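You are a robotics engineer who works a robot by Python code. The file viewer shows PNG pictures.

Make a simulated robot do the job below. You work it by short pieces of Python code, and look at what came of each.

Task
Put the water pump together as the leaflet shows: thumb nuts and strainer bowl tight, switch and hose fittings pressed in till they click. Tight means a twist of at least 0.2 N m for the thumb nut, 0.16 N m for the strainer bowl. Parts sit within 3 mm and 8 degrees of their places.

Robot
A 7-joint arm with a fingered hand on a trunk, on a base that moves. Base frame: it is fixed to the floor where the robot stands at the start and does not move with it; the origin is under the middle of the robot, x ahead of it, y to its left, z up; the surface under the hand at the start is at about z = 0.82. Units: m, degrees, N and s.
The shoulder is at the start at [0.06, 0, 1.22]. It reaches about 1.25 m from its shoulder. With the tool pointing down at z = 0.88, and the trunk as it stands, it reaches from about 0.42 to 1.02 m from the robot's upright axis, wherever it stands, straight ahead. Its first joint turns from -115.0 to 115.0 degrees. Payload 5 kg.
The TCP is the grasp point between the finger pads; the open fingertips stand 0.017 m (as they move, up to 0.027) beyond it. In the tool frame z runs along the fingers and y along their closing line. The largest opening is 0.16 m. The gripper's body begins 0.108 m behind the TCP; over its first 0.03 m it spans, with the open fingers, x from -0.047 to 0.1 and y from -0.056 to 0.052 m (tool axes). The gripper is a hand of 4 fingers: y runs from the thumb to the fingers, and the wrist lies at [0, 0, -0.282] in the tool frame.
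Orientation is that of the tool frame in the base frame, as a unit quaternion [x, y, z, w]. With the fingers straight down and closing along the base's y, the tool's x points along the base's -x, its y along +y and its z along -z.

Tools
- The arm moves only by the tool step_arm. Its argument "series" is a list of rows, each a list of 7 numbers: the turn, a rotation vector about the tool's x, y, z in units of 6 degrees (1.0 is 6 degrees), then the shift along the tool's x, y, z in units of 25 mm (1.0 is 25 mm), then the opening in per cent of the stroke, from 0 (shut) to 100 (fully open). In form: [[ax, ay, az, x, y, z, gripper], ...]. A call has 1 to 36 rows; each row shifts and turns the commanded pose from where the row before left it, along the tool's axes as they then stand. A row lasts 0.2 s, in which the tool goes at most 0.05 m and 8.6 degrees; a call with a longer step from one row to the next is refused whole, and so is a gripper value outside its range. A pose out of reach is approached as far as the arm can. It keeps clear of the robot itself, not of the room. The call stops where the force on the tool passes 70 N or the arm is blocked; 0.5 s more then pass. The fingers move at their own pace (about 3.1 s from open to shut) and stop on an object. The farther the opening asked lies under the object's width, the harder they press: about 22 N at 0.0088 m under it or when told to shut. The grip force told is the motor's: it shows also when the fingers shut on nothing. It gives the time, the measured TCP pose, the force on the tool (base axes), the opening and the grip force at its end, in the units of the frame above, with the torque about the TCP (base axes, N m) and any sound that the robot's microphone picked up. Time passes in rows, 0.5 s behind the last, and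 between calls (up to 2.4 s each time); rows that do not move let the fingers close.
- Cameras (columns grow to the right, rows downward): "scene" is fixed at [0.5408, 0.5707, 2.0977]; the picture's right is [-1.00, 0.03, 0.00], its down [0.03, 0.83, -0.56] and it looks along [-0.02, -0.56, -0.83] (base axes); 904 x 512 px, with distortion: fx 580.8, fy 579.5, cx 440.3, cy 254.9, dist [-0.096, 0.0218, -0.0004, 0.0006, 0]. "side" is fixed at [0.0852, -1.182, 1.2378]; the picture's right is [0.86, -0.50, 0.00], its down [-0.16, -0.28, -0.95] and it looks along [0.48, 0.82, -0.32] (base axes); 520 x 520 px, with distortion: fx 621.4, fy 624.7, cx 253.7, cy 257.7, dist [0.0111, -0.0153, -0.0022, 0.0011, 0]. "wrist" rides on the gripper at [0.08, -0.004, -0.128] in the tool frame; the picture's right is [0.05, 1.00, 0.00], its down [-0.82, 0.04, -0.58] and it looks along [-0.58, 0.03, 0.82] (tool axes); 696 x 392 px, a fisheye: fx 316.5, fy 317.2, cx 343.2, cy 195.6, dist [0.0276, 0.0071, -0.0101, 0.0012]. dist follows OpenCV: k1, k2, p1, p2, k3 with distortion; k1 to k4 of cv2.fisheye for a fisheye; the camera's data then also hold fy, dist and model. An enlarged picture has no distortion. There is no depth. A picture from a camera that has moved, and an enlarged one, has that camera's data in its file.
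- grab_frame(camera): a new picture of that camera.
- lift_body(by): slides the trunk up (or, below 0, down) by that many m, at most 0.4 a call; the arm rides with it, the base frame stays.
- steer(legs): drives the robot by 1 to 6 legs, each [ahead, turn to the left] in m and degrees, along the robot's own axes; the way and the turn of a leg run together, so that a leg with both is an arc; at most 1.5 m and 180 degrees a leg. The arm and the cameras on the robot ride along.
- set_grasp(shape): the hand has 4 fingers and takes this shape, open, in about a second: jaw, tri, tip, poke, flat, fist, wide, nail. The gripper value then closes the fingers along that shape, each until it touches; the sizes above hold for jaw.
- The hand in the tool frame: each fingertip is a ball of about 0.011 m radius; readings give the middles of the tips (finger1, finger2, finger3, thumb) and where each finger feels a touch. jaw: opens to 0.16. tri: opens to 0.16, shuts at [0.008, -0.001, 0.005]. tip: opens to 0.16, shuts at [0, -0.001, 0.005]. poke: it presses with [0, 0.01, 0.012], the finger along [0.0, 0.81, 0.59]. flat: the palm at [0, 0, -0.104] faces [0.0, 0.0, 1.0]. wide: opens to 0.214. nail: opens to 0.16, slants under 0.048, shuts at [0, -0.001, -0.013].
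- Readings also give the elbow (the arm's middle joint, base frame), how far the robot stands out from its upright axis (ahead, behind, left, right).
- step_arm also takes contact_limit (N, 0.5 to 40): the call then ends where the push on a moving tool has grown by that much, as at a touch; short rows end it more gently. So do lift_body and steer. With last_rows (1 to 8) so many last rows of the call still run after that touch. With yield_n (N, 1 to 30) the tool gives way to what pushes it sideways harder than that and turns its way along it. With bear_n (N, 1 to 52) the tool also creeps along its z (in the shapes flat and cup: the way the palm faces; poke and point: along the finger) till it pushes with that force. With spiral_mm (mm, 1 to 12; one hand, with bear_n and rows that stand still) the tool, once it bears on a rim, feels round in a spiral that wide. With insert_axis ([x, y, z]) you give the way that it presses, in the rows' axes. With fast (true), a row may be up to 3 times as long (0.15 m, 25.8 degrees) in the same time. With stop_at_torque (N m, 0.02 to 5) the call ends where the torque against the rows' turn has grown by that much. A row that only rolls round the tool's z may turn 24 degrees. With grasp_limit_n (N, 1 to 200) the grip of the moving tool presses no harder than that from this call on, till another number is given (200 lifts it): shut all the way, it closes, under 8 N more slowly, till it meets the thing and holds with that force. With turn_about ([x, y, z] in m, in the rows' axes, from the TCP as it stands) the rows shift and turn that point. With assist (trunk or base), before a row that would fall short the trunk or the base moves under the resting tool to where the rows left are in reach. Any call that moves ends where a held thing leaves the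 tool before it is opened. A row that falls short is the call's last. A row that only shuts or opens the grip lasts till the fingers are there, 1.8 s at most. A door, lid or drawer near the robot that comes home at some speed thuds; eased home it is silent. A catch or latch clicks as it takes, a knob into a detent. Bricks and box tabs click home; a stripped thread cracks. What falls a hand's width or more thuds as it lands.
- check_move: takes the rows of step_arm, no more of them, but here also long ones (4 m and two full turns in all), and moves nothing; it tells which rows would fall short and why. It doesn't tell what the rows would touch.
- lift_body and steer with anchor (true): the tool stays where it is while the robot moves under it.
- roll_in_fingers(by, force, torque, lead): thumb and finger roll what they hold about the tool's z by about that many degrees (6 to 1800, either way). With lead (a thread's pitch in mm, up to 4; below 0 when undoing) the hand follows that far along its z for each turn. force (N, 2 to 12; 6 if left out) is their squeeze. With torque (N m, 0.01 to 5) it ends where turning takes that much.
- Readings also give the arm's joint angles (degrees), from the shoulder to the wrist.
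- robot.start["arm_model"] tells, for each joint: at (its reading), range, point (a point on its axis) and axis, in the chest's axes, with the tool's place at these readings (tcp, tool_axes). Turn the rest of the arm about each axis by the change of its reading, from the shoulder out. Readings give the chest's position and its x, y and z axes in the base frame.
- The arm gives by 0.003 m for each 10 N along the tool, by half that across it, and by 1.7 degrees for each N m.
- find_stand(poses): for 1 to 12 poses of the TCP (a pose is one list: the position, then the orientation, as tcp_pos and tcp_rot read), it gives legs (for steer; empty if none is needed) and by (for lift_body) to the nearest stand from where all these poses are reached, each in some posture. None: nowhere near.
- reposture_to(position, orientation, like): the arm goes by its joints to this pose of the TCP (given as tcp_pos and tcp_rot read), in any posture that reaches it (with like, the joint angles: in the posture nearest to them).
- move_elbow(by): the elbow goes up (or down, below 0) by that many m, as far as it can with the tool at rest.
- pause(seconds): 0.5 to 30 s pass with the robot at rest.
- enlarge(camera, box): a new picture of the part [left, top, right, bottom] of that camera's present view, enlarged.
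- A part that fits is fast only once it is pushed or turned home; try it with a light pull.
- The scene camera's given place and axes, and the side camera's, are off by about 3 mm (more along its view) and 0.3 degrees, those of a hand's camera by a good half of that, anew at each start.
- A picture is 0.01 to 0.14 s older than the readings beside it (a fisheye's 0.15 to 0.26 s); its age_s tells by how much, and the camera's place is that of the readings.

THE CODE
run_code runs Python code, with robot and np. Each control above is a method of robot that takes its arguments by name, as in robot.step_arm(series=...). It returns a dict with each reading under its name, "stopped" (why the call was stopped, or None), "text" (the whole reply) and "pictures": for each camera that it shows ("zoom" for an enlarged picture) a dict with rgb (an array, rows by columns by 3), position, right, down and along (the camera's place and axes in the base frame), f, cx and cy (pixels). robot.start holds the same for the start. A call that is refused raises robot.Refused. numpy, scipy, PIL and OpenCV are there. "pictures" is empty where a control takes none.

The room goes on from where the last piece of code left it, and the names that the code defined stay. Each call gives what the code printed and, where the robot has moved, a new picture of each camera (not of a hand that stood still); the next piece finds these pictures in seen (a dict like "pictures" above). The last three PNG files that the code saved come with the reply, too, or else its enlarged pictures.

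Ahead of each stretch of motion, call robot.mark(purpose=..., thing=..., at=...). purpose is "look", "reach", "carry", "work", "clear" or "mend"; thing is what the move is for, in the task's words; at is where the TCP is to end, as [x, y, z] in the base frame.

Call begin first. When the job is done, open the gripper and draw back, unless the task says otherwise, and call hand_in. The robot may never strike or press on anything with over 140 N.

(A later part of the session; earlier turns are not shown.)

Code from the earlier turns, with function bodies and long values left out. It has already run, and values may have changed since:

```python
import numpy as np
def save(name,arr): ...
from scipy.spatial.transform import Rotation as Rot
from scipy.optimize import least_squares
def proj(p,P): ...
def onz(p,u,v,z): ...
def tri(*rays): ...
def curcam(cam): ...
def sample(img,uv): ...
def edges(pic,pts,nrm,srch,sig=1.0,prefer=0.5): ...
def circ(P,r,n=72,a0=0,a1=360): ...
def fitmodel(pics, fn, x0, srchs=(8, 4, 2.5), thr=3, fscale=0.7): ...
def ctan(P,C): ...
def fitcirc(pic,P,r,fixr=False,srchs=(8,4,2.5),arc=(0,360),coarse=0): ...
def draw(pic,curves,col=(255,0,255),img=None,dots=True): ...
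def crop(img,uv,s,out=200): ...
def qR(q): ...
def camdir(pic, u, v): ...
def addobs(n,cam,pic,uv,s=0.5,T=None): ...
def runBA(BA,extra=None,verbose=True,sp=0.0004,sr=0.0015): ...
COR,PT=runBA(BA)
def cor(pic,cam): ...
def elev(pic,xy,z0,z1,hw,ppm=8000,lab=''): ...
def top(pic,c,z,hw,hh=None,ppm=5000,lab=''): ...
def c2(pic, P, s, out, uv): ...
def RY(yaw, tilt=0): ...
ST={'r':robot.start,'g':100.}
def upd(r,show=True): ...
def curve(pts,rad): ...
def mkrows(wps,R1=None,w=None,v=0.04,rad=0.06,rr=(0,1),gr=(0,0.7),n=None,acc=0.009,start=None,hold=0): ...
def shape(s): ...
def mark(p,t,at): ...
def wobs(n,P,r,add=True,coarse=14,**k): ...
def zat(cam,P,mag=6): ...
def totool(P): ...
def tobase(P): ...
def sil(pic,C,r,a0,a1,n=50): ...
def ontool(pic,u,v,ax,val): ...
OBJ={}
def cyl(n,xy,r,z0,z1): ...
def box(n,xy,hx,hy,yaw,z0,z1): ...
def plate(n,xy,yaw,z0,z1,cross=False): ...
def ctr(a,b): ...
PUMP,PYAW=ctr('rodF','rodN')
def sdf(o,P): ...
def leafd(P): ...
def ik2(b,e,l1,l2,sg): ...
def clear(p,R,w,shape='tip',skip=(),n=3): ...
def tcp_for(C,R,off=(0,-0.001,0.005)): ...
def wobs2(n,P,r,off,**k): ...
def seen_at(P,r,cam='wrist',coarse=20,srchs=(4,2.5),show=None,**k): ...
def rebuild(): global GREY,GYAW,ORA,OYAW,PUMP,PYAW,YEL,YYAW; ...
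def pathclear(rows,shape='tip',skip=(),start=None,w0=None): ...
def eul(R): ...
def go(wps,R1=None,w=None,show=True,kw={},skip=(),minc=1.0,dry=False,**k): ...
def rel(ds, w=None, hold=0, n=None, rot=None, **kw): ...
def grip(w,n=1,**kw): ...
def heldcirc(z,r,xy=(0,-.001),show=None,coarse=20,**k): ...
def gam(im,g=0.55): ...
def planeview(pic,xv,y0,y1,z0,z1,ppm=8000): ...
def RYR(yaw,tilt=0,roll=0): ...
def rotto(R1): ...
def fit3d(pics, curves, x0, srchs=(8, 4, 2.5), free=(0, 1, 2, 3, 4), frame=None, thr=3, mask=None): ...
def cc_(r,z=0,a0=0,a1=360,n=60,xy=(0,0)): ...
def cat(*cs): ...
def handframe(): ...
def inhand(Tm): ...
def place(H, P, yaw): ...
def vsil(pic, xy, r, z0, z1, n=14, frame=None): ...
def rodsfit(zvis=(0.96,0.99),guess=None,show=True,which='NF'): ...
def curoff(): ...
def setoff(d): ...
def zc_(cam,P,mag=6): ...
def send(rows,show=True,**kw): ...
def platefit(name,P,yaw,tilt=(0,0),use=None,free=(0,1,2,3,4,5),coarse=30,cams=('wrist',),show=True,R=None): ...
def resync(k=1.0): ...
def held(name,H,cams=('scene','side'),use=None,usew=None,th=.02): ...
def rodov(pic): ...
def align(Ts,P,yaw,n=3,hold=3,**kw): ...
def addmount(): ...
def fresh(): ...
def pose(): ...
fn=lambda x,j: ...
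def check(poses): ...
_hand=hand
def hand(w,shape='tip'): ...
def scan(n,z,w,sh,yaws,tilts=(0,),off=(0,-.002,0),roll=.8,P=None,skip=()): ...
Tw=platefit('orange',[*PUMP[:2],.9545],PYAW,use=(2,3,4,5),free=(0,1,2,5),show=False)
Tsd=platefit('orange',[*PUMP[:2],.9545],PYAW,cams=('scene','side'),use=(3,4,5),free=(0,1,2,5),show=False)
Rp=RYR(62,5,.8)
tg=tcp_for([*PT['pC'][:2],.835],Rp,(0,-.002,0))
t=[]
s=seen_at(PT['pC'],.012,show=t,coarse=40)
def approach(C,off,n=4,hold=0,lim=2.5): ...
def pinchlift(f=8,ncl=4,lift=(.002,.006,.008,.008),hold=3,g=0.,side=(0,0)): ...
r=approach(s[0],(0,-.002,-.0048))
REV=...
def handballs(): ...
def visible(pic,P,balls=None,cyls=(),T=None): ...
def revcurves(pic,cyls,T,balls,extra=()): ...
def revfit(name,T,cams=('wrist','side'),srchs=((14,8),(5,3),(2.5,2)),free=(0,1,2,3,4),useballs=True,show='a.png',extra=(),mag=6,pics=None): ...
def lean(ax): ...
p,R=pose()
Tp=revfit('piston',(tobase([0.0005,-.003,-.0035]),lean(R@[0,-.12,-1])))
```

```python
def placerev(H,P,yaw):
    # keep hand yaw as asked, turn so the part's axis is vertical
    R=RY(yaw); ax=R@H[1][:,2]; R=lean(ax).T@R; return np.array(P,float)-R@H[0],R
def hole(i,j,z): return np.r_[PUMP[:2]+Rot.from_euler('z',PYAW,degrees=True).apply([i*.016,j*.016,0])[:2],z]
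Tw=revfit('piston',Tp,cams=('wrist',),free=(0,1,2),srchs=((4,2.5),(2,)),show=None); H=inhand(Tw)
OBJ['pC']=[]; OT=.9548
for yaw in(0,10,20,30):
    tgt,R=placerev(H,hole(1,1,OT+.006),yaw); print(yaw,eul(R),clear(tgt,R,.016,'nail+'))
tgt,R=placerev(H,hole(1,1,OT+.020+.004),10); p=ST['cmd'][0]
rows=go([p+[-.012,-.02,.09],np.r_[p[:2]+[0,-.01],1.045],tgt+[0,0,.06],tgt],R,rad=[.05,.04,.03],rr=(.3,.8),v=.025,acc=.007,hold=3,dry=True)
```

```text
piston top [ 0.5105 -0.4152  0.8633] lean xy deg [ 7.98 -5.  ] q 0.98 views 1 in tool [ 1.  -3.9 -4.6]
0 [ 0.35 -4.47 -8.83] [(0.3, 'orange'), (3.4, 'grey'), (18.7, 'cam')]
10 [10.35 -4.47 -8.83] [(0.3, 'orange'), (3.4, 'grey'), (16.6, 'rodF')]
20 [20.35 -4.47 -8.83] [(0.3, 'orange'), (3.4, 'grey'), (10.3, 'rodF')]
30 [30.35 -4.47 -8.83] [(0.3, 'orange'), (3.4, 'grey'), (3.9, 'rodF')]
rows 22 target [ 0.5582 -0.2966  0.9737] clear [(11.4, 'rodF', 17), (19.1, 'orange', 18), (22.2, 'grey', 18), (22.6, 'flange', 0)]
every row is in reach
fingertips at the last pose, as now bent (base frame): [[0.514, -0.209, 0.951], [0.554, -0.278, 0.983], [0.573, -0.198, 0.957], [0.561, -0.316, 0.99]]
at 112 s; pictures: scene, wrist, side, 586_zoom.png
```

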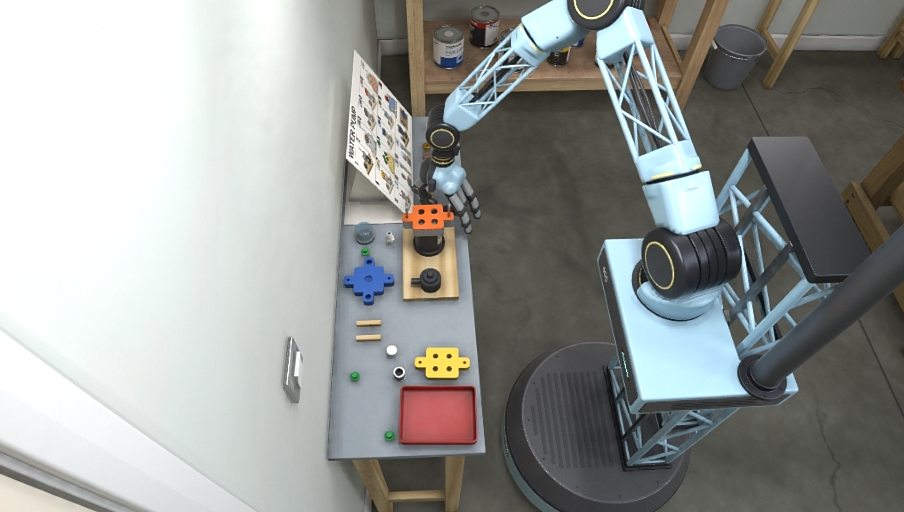

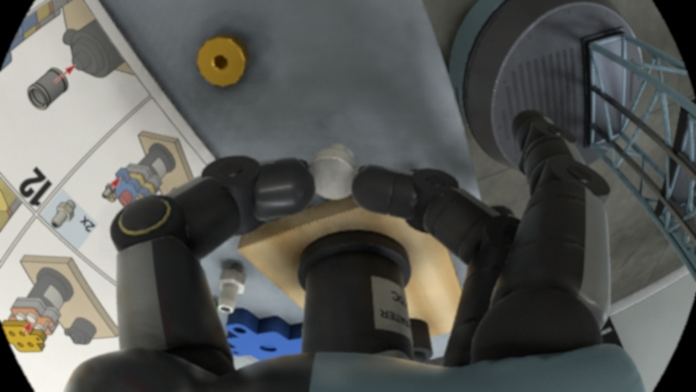

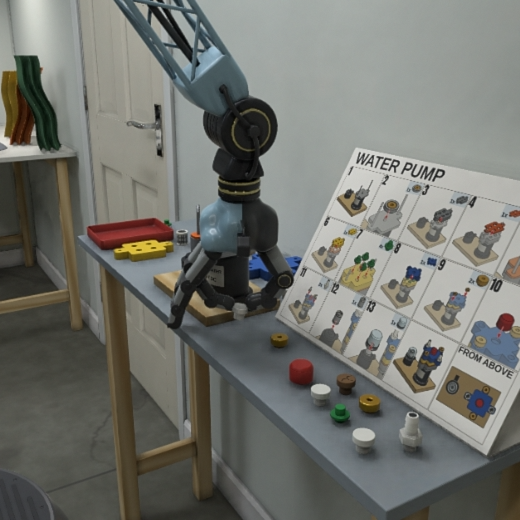

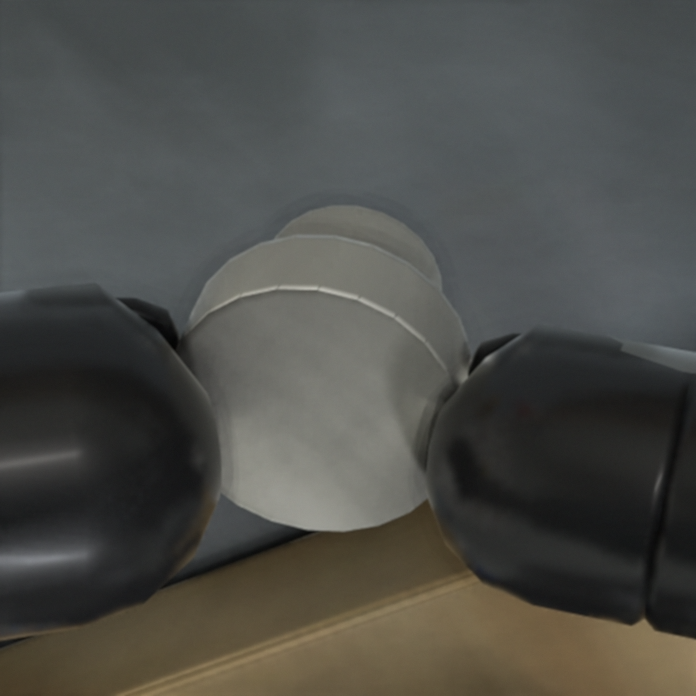

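```python
def go(wps,R1=None,w=None,show=True,kw={},skip=(),minc=1.0,dry=False,**k):
    rows,g1=mkrows(wps,R1,w,start=ST['cmd'],**k); holding=ST['r']['finger_force']>2
    pc=pathclear([r[:6]+[ST['r']['grip_width']/.0016] for r in rows] if holding else rows,ST['r']['shape']+('+' if holding else ''),skip,start=ST['cmd']); print('rows',len(rows),'target',np.array(wps[-1]),'clear',pc)
    if dry: print(robot.check_move(series=rows[:36])['text']); return rows
    assert len(rows)<=36,len(rows)
    assert pc[0][0]>=minc,'too close'
    return send(rows,show,**kw)
go([p+[-.012,-.02,.09],np.r_[p[:2]+[0,-.01],1.05],tgt+[0,0,.07],tgt],R,rad=[.05,.04,.03],rr=(.3,.75),v=.025,acc=.007,hold=3)
Tsd=platefit('orange',[*PUMP[:2],.955],PYAW,cams=('scene','side'),use=(2,3,4),free=(0,1,2,5),show=False)
Tw=platefit('orange',[*PUMP[:2],.955],PYAW,use=(2,3,4,5),free=(0,1,2,5))
save('b.png',gam(zc_('wrist',hole(0,.5,.96),3.5)['rgb']))
```

```text
rows 22 target [ 0.5582 -0.2966  0.9737] clear [(13.9, 'rodF', 17), (18.1, 'orange', 18), (18.7, 'rodN', 9), (21.2, 'grey', 18)]
t 116.0 p [ 0.5551 -0.2965  0.9736] ypr [10.6  -4.99 -8.66] F [-0.2, -0.1, -0.1] T [0.03, 0.01, 0.0] w 0.0139 ff 8.4 stop None
    mean force: [0.01, -0.11, -0.44]
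    fingertips: [[0.0301, 0.0946, 0.0047], [0.0002, 0.0155, -0.0121], [-0.0313, 0.0949, 0.0045], [-0.0002, -0.0226, -0.0125]]
    touch: [-, [0.0017, 0.009, -0.0037], -, [0.0003, -0.0145, -0.0023]]
    joint angles: [51.3, 31.4, 26.4, 123.3, -44.2, 24.6, -89.6]
    joints allow a turn about the tool's z of: [360.0, -100.0]
    meas-cmd mm [-3.   0.1 -0.1] cmd ypr [10.35 -4.47 -8.83]
  skip scene (-0.016, -0.016) 0.31
  skip scene (-0.016, 0.016) 0.42
  skip scene (0.016, -0.016) 0.31
orange fit [ 0.5432 -0.3137  0.9543] [0.   0.   0.08] q 0.99 n 3
  skip wrist (0.016, 0.016) 0.38
orange fit [ 0.5404 -0.3163  0.9563] [0.   0.   0.09] q 1.0 n 3
at 116 s; pictures: scene, wrist, side, a.png, b.png
```

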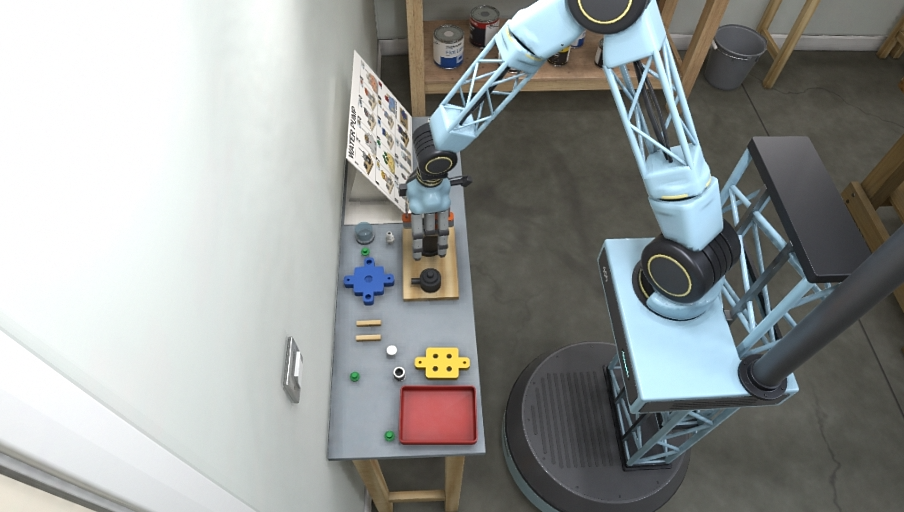

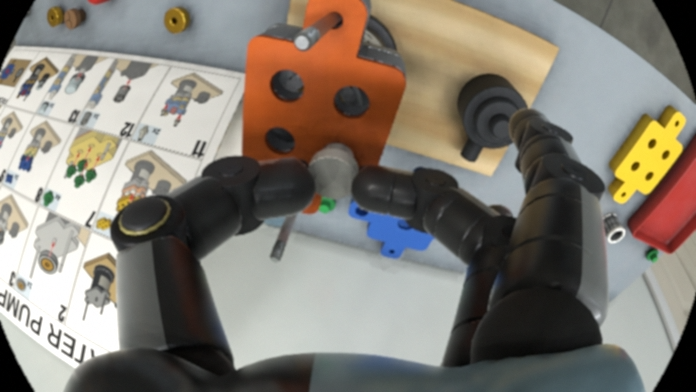

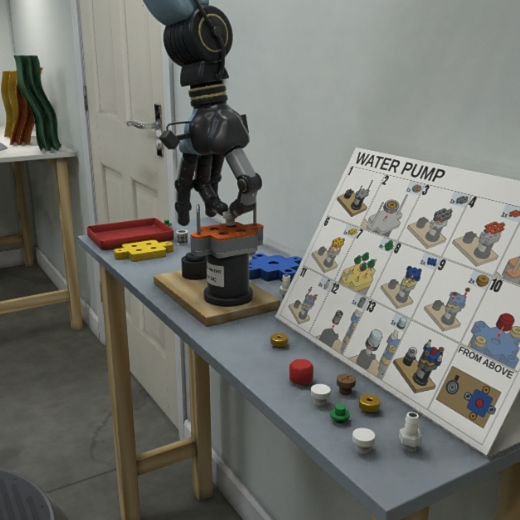

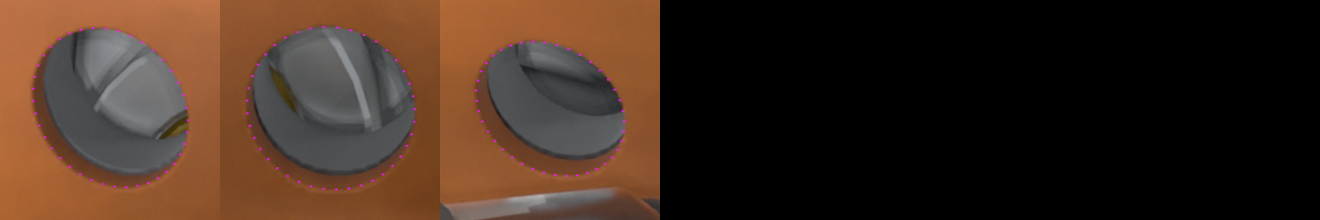

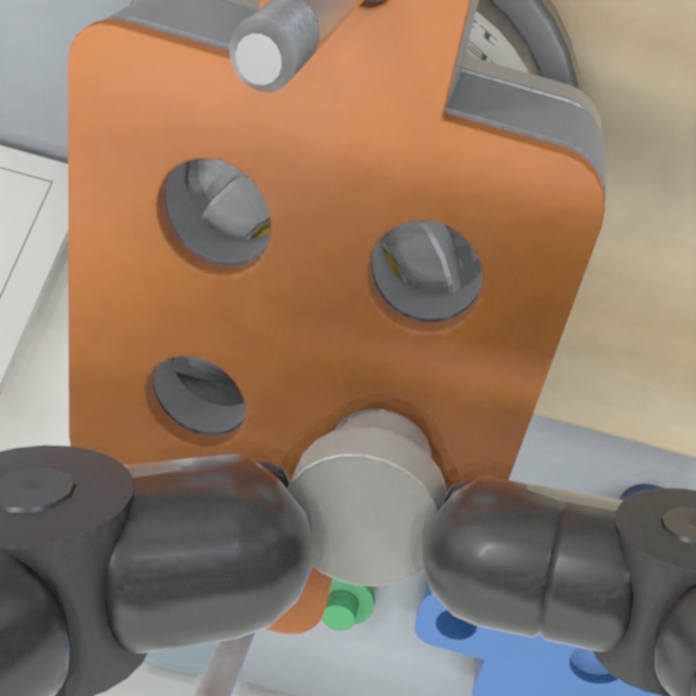

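```python
OM=np.array([.5422,-.3155,.9549]); OMY=.12
def ohole(i,j,z): return np.r_[OM[:2]+Rot.from_euler('z',OMY,degrees=True).apply([i*.016-.0002,j*.016,0])[:2],z]
setoff(Tw[0]-OM); p,R=pose(); print('true-cmd',(p-ST['cmd'][0])*1000)
Tp=revfit('piston',(p+R@H[0],R@H[1]),srchs=((6,4),(2.5,2)))
Tp2=revfit('piston',Tp,cams=('wrist',),srchs=((2.5,2),),show=None)
for T in(Tp,Tp2): print('foot-hole',(T[0]-T[1][:,2]*.020-ohole(1,1,OM[2]))*1000)
```

```text
true-cmd [-1.2851  0.9035 -1.4804]
piston top [ 0.5554 -0.299   0.9783] lean xy deg [-0.76  0.12] q 0.9 views 2 in tool [ 1.5 -3.9 -5.7]
piston top [ 0.5559 -0.299   0.9775] lean xy deg [-0.61  0.1 ] q 0.95 views 1 in tool [ 1.1 -3.9 -4.9]
foot-hole [-2.3121  0.4704  3.3666]
foot-hole [-1.8893  0.4422  2.6163]
at 116 s; pictures: a.png
```

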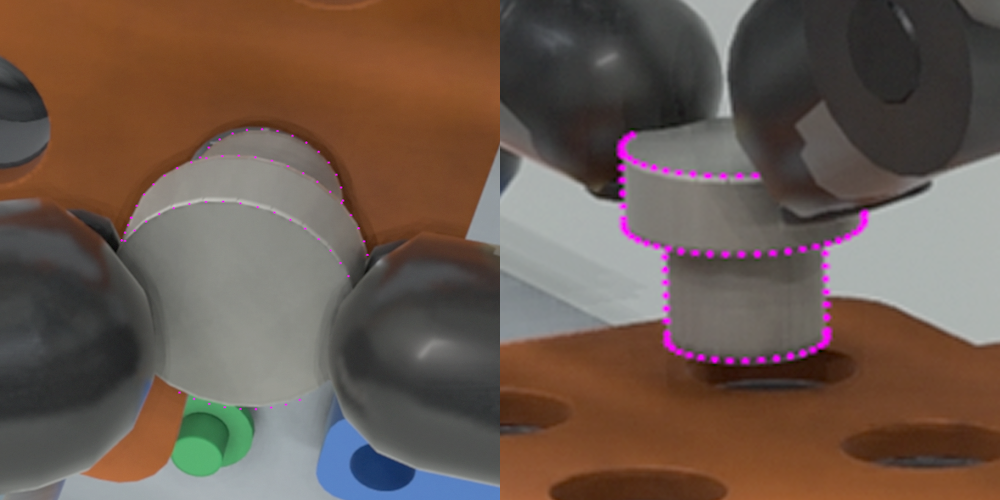

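```python
def pistoncheck(H,i,j,use,name='piston',L=.020,plate_='orange',M=None,yaw=None,show='a.png'):
    M=OM if M is None else M; yaw=OMY if yaw is None else yaw
    Tw=platefit(plate_,M,yaw,use=use,free=(0,1,2,5) if len(use)>2 else (0,1,2),show=False,coarse=36); setoff(Tw[0]-M); p,R=pose()
    Tp=revfit(name,(p+R@H[0],R@H[1]),srchs=((8,4),(2.5,2)),show=show)
    h=ohole(i,j,OM[2]) if plate_=='orange' else M+Rot.from_euler('z',yaw,degrees=True).apply([i*.016,j*.016,0])
    e=Tp[0]-Tp[1][:,2]*L-h; print('foot-hole mm',np.round(e*1000,2),'true-cmd',np.round((p-ST['cmd'][0])*1000,1)); return Tp,e
H=inhand(Tp)
rel([([.0024,-.00045,-.002],2)],hold=3)
Tp,e=pistoncheck(H,1,1,(2,3,4))
```

```text
t 117.1 p [ 0.5591 -0.2969  0.9721] ypr [10.63 -4.99 -8.76] F [-0.4, -0.4, -0.4] T [0.02, 0.03, -0.03] w 0.0139 ff 8.6 stop None
    mean force: [0.16, 0.16, -0.14]
    fingertips: [[0.0301, 0.0946, 0.0047], [0.0002, 0.0155, -0.0121], [-0.0313, 0.0949, 0.0045], [-0.0002, -0.0226, -0.0125]]
    touch: [-, [0.0018, 0.0088, -0.004], -, [0.0005, -0.0142, -0.002]]
    joint angles: [50.9, 31.7, 26.3, 123.0, -44.2, 24.7, -89.4]
    joints allow a turn about the tool's z of: [360.0, -100.0]
    meas-cmd mm [-1.5  0.1  0.4] cmd ypr [10.35 -4.47 -8.83]
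orange fit [ 0.5413 -0.3169  0.9559] [0.   0.   0.22] q 1.0 n 3
piston top [ 0.5586 -0.2988  0.9769] lean xy deg [-0.28  0.25] q 0.92 views 2 in tool [ 1.4 -3.9 -5.4]
foot-hole mm [0.77 0.59 1.97] true-cmd [-0.6  1.5 -0.6]
at 117 s; pictures: scene, wrist, side, a.png
```

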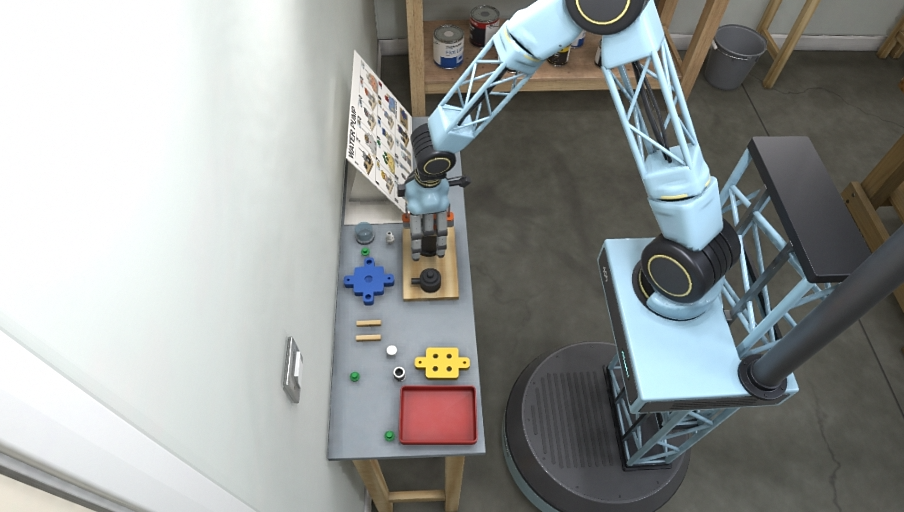

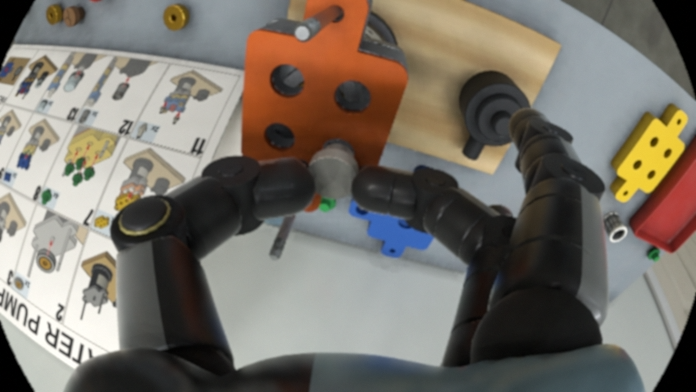

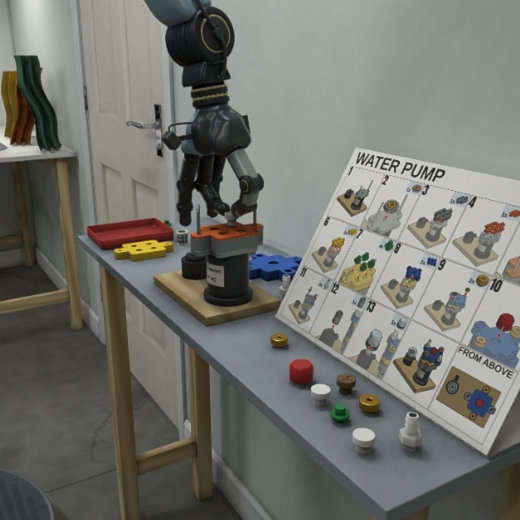

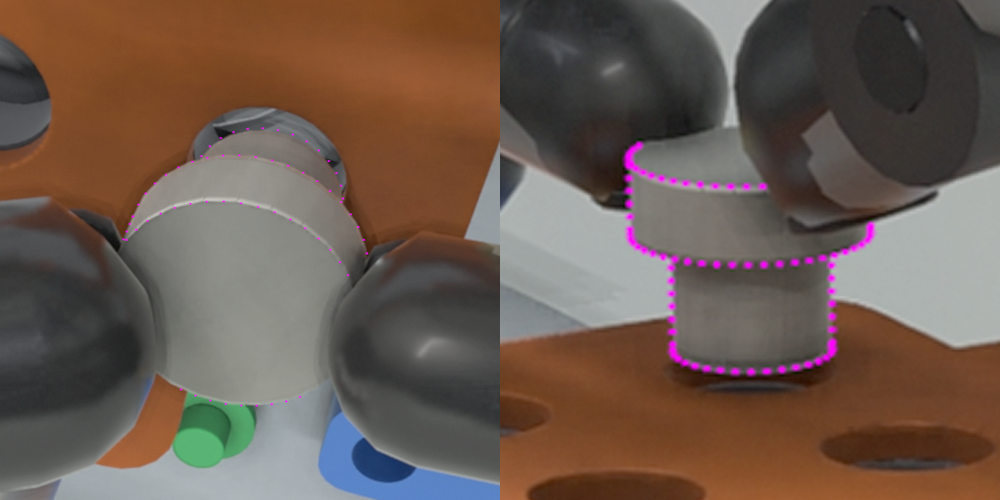

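```python
r=rel([([-.0007,-.00055,-.0008],1),([0,0,-.0135],7)],contact_limit=2.5,hold=1)
H=inhand(Tp) if False else H
p,R=pose(); Tp=revfit('piston',(p+R@H[0],R@H[1]),srchs=((14,8),(4,2.5)))
```

```text
t 119.3 p [ 0.558  -0.2953  0.9616] ypr [10.6  -5.06 -8.76] F [-0.8, -1.1, 0.2] T [-0.01, -0.04, 0.02] w 0.0116 ff 8.2 stop stopped in row 8: the force on the tool changed by as much as was asked; the commanded pose now lies on the row's line, as far along as the tool got
    fingertips: [[0.0301, 0.0946, 0.0047], [-0.0004, 0.0154, -0.0114], [-0.0313, 0.0949, 0.0045], [-0.0003, -0.021, -0.0137]]
    touch: [-, [0.0011, 0.0075, -0.0021], -, [-0.0002, -0.0158, -0.0011]]
    joint angles: [49.7, 32.7, 24.9, 123.1, -45.5, 23.6, -88.1]
    joints allow a turn about the tool's z of: [360.0, -100.0]
    stopped in row 8: the force on the tool changed by as much as was asked; the commanded pose now lies on the row's line, as far along as the tool got
    meas-cmd mm [-1.9  2.3  0. ] cmd ypr [10.35 -4.47 -8.83]
piston top [ 0.5555 -0.2987  0.9673] lean xy deg [-0.15  3.39] q 0.44 views 2 in tool [ 2.5 -3.8 -5.4]
at 119 s; pictures: scene, wrist, side, a.png
```

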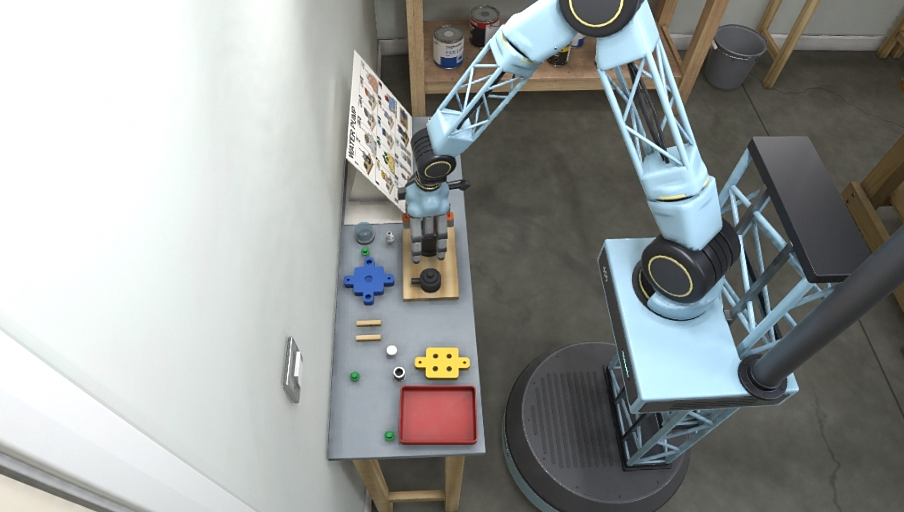

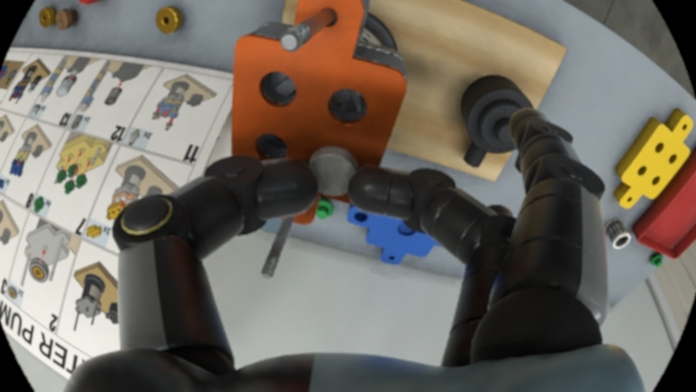

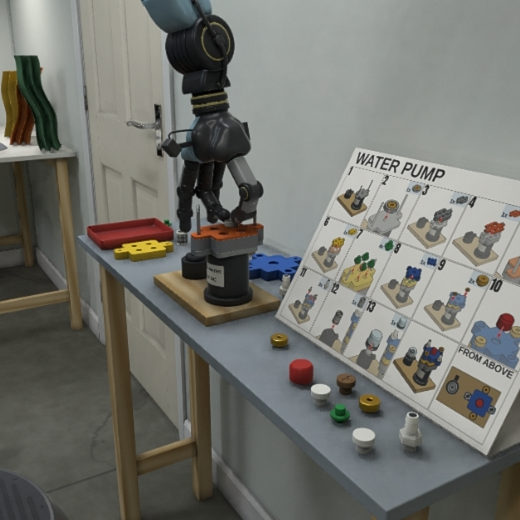

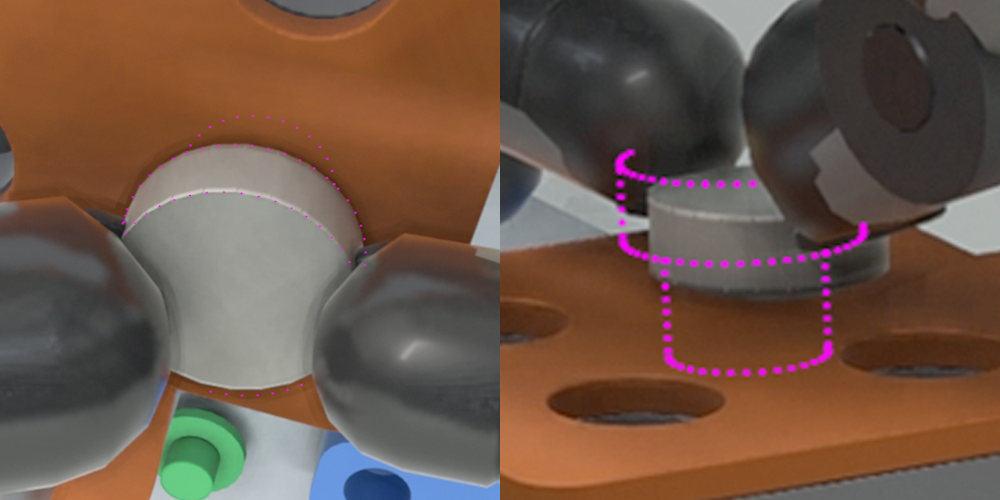

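```python
OBJ['p1']=[]; cyl('p1',ohole(1,1,0),.012,.955,.963)
scan('pB',.836,.034,'nail+',(26,30,34,38))
p=ST['cmd'][0]
mark('clear','white piston',p+[0,0,.06])
grip(.031)
Rp=RYR(33,0,0); tg=tcp_for([*PT['pB'][:2],.8358],Rp,(0,-.0025,0))
wps=[p+[0,0,.075],[.51,-.50,1.03],tg+[0,0,.08],tg+[0,0,.013]]
go(wps,Rp,w=.034,rad=[.04,.1,.04],rr=(.2,.8),hold=3,skip=['p1'],dry=True);
```

```text
pB 26 0 [(6.6, 'g4'), (7.3, 'red'), (8.0, 'nut2')]
pB 30 0 [(7.7, 'nut2'), (8.4, 'g4'), (10.2, 'red')]
pB 34 0 [(7.0, 'nut2'), (10.3, 'g4'), (13.3, 'red')]
pB 38 0 [(6.6, 'nut2'), (12.2, 'g4'), (15.6, 'brown')]
t 121.0 p [ 0.5581 -0.2952  0.9614] ypr [10.61 -5.06 -8.77] F [-0.6, 0.0, -0.4] T [0.0, -0.02, -0.03] w 0.0316 ff 0.0 stop None
    mean force: [-0.06, -0.16, 0.42]
    fingertips: [[0.0299, 0.1239, -0.0138], [-0.0001, 0.0259, -0.0122], [-0.0295, 0.1236, -0.0146], [0.0003, -0.0298, -0.0141]]
    joint angles: [49.7, 32.7, 24.9, 123.1, -45.5, 23.5, -88.1]
    joints allow a turn about the tool's z of: [360.0, -100.0]
    meas-cmd mm [-1.8  2.4 -0.2] cmd ypr [10.35 -4.47 -8.83]
rows 20 target [ 0.4954 -0.6393  0.8488] clear [(8.6, 'orange', 0), (11.5, 'grey', 0), (15.3, 'rodF', 0), (15.8, 'pB', 16)]
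every row is in reach
fingertips at the last pose, as now bent (base frame): [[0.404, -0.551, 0.86], [0.482, -0.617, 0.859], [0.454, -0.518, 0.861], [0.512, -0.663, 0.861]]
at 121 s; pictures: scene, wrist, side
```

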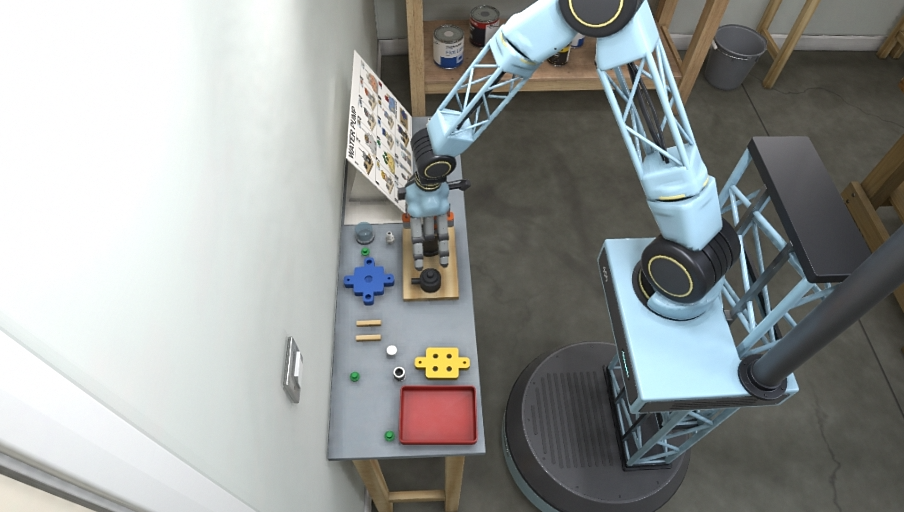

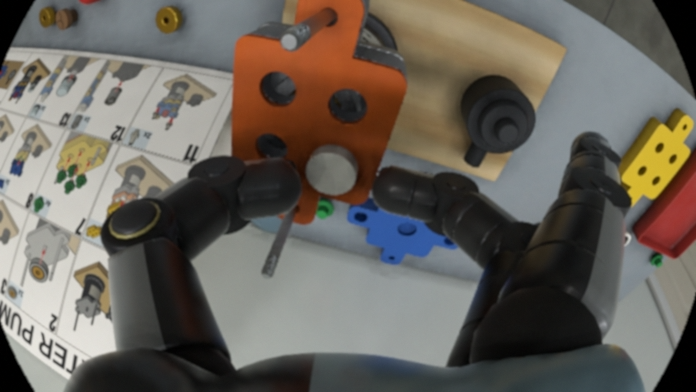

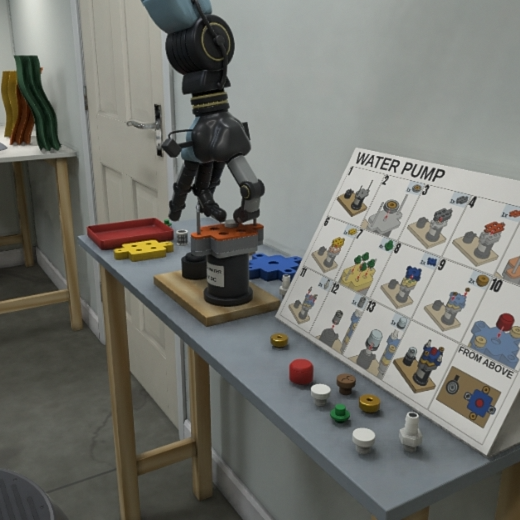

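```python
RAD={'pA':.012,'pB':.012,'pD':.012,'g1':.006,'g2':.006,'g3':.006,'g4':.006,'nut1':.0034,'nut2':.0034,'fitA':.0043,'fitB':.0043,'blueC':.0103,'yellow4':.0037,'yellow5':.0037,'yellow0':.0064,'yellow2':.0064,'screen':.013}
def wloc(names,coarse=36,zsig=.001):
    obs=[];t=[]
    for n in names:
        pc=zc_('wrist',PT[n]); C,rr,q=fitcirc(pc,PT[n],RAD[n],fixr=True,coarse=coarse,srchs=(4,2.5))
        if q>.6: obs.append((n,pc,proj(pc,C)[0]))
        else: print('  no',n,round(q,2))
    def res(d): return np.concatenate([(proj(pc,PT[n]+d)[0]-uv)*np.linalg.norm(PT[n]-pc['position'])/pc['f']/.0002 for n,pc,uv in obs]+[d/[.003,.003,zsig]])
    s=least_squares(res,np.zeros(3),loss='soft_l1',x_scale=1e-3); print('wloc',[o[0] for o in obs],np.round(s.x*1000,1),'res',np.round(res(s.x)[:-3]*.2,1))
    setoff(s.x); print('true-cmd',np.round((pose()[0]-ST['cmd'][0])*1000,1))
go(wps,Rp,w=.034,rad=[.04,.1,.04],rr=(.2,.8),hold=3,skip=['p1'])
wloc(['pB','g4','pA','nut2','nut1','fitA'])
t=[]; s=seen_at(PT['pB'],.012,show=t,coarse=10); print(s,totool(s[0])); save('a.png',t[0])
```

```text
rows 20 target [ 0.4954 -0.6393  0.8488] clear [(8.6, 'orange', 0), (11.5, 'grey', 0), (15.3, 'rodF', 0), (15.8, 'pB', 16)]
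t 125.2 p [ 0.4969 -0.6372  0.8465] ypr [33.08 -0.2  -0.32] F [0.0, 0.0, -0.4] T [-0.01, -0.01, -0.01] w 0.0337 ff 0.1 stop None
    mean force: [0.13, -0.24, -0.31]
    fingertips: [[0.03, 0.1239, -0.0152], [0.0002, 0.0277, -0.0123], [-0.0298, 0.1246, -0.0146], [0.0, -0.0294, -0.0139]]
    joint angles: [76.4, 62.6, 33.5, 83.0, -41.7, 46.9, -151.4]
    joints allow a turn about the tool's z of: [360.0, -30.0]
    meas-cmd mm [ 1.5  2.  -2.3] cmd ypr [33.  0.  0.]
  no g4 0.57
  no nut2 0.12
wloc ['pB', 'pA', 'nut1', 'fitA'] [ 0.7 -0.8 -0.1] res [-0.2 -0.2 -0.2  0.   0.3 -0.   0.1  0.1]
true-cmd [ 0.8  2.8 -2.3]
(array([ 0.4968, -0.6411,  0.8395]), 0.01205, 0.93) [ 0.002  -0.0042  0.007 ]
at 125 s; pictures: scene, wrist, side, a.png
```

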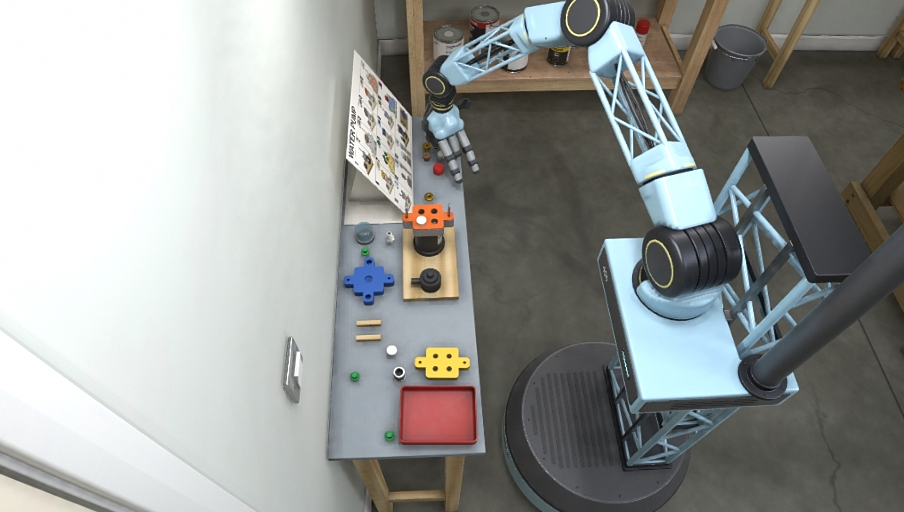

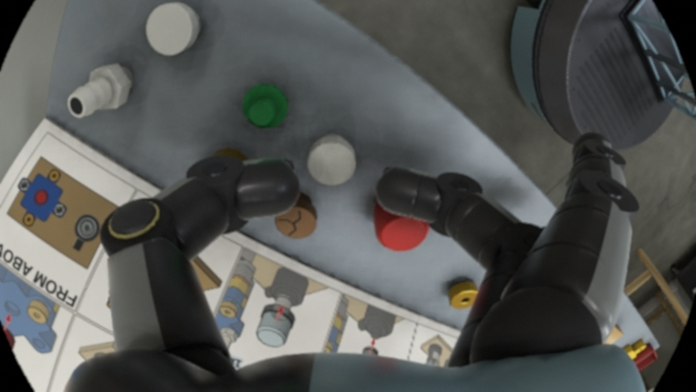

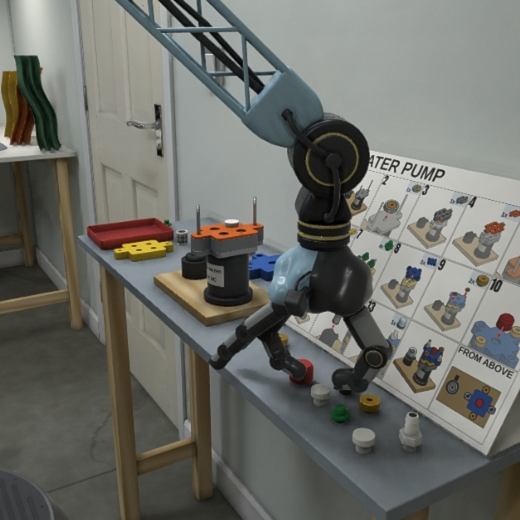

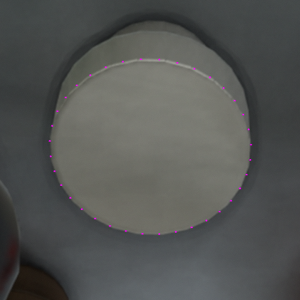

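```python
resync(.7)
r=approach(s[0],(0.0003,-.0037,-.0040))
if not r['stopped']:
    mark('carry','white piston',ohole(-1,1,.96))
    pinchlift(7,ncl=6,lift=(.002,.006,.010,.012))
    p,R=pose(); Tp=revfit('piston',(tobase([0.0005,-.0038,-.0035]),lean(R@[0,-.03,-1])),srchs=((20,12),(8,4),(2.5,2)))
    Tw=revfit('piston',Tp,cams=('wrist',),free=(0,1,2),srchs=((4,2.5),(2,)),show=None); H=inhand(Tw)
```

```text
approach mm [ -1.1  -1.4 -11. ]
t 126.5 p [ 0.4941 -0.6402  0.8376] ypr [33.14 -0.26 -0.11] F [0.1, 0.2, 0.6] T [-0.03, -0.01, 0.01] w 0.0337 ff 0.1 stop None
    fingertips: [[0.03, 0.1239, -0.0152], [0.0002, 0.0277, -0.0123], [-0.0298, 0.1246, -0.0146], [0.0, -0.0294, -0.0139]]
    joint angles: [76.3, 63.6, 33.1, 82.4, -42.0, 46.6, -151.6]
    joints allow a turn about the tool's z of: [360.0, -30.0]
    meas-cmd mm [-0.7 -1.5  1.4] cmd ypr [33.  0.  0.]
t 130.2 p [ 0.4922 -0.639   0.8671] ypr [33.24 -0.27 -0.18] F [0.0, 0.0, -0.4] T [-0.01, -0.01, 0.0] w 0.0147 ff 6.9 stop None
    mean force: [-0.02, 0.07, 0.26]
    fingertips: [[0.0294, 0.0978, 0.0034], [-0.0001, 0.0173, -0.0124], [-0.0298, 0.0957, 0.0038], [0.0004, -0.0222, -0.0149]]
    touch: [-, [-0.0029, 0.0097, -0.0018], -, [-0.0004, -0.0145, -0.0017]]
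    joint angles: [77.1, 61.1, 34.1, 83.6, -40.9, 47.9, -152.1]
    joints allow a turn about the tool's z of: [360.0, -30.0]
    meas-cmd mm [-2.6 -0.3  1.1] cmd ypr [33.  0.  0.]
piston top [ 0.4944 -0.6406  0.8701] lean xy deg [0.56 0.28] q 0.73 views 2 in tool [-1.  -2.6 -3. ]
piston top [ 0.4948 -0.6404  0.8694] lean xy deg [0.56 0.28] q 0.74 views 1 in tool [-1.4 -2.6 -2.3]
at 130 s; pictures: scene, wrist, side, a.png
```

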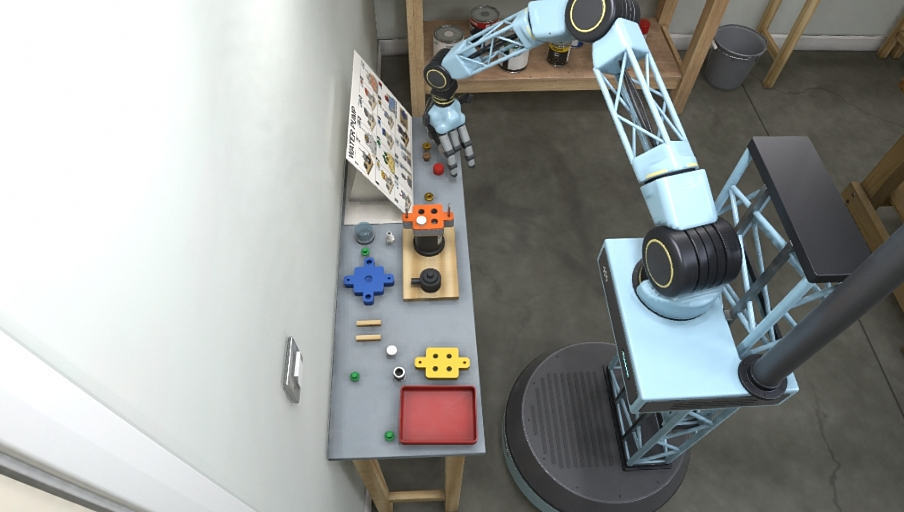

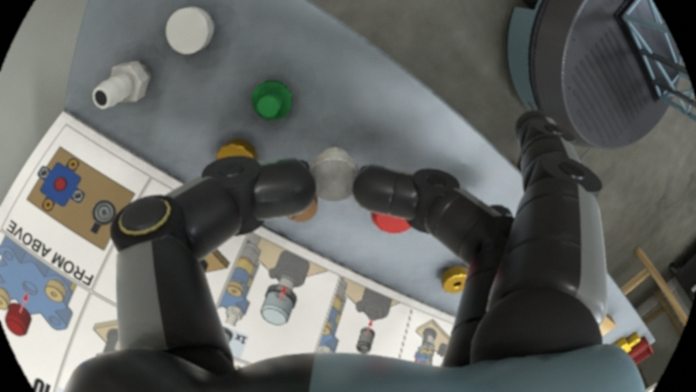

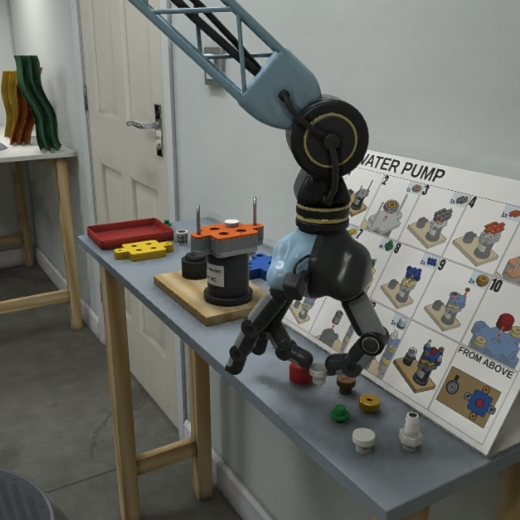

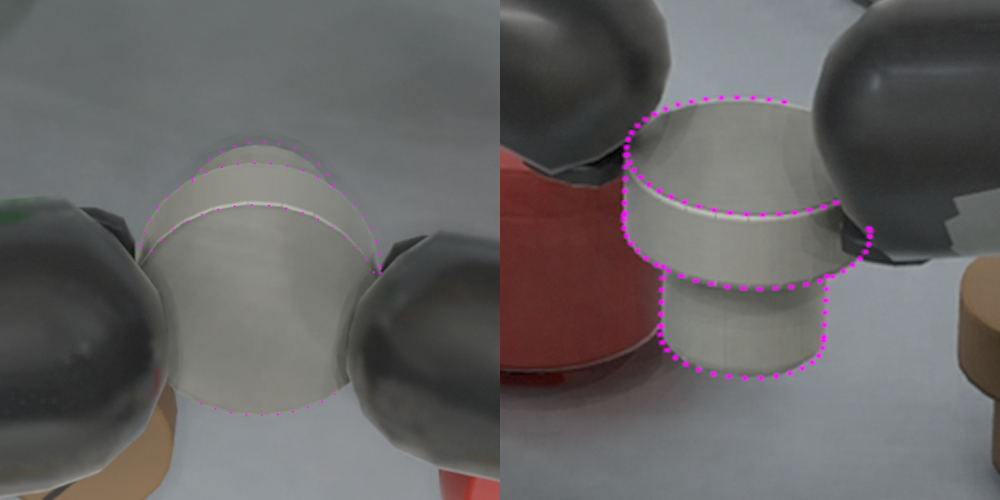

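```python
H=(H[0]+[.0003,0,-.0005],H[1]); OBJ['pB']=[]
tgt,R=placerev(H,ohole(-1,1,OT+.020+.0035),8); p=ST['cmd'][0]
print(clear(placerev(H,ohole(-1,1,OT+.010),8)[0],R,.016,'nail+'))
go([p+[0,.01,.13],np.r_[tgt[0],tgt[1]-.09,1.05],tgt+[0,0,.065],tgt],R,rad=[.1,.06,.04],rr=(.15,.7),v=.032,acc=.007,hold=3)
Tp,e=pistoncheck(H,-1,1,(2,4,0))
```

```text
[(8.6, 'orange'), (11.7, 'grey'), (14.2, 'p1')]
rows 24 target [ 0.5246 -0.2971  0.9755] clear [(21.1, 'p1', 20), (22.1, 'orange', 20), (24.5, 'rodN', 18), (25.2, 'grey', 20)]
t 135.1 p [ 0.5237 -0.2984  0.9784] ypr [ 7.98 -1.25 -0.45] F [0.5, -0.4, 0.0] T [0.01, 0.02, 0.02] w 0.0146 ff 6.8 stop None
    mean force: [-0.04, 0.21, 0.06]
    fingertips: [[0.0294, 0.0978, 0.0034], [-0.0001, 0.0173, -0.0124], [-0.0298, 0.0957, 0.0038], [0.0004, -0.0222, -0.0149]]
    touch: [-, [-0.0035, 0.0094, -0.0016], -, [0.0, -0.0139, -0.002]]
    joint angles: [60.9, 33.4, 33.8, 121.2, -32.8, 33.2, -101.8]
    joints allow a turn about the tool's z of: [360.0, -100.0]
    meas-cmd mm [-0.9 -1.3  2.9] cmd ypr [ 8.   -0.89 -0.25]
  skip wrist (0.016, -0.016) 0.1
orange fit [ 0.5405 -0.3158  0.9569] [ 0.    0.   -0.07] q 0.76 n 2
piston top [ 0.526  -0.3008  0.9806] lean xy deg [-2.4   0.11] q 0.83 views 2 in tool [-0.4 -2.7 -4.2]
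foot-hole mm [ 0.9  -1.26  5.76] true-cmd [ 0.8 -1.   0.9]
at 135 s; pictures: scene, wrist, side, a.png
```

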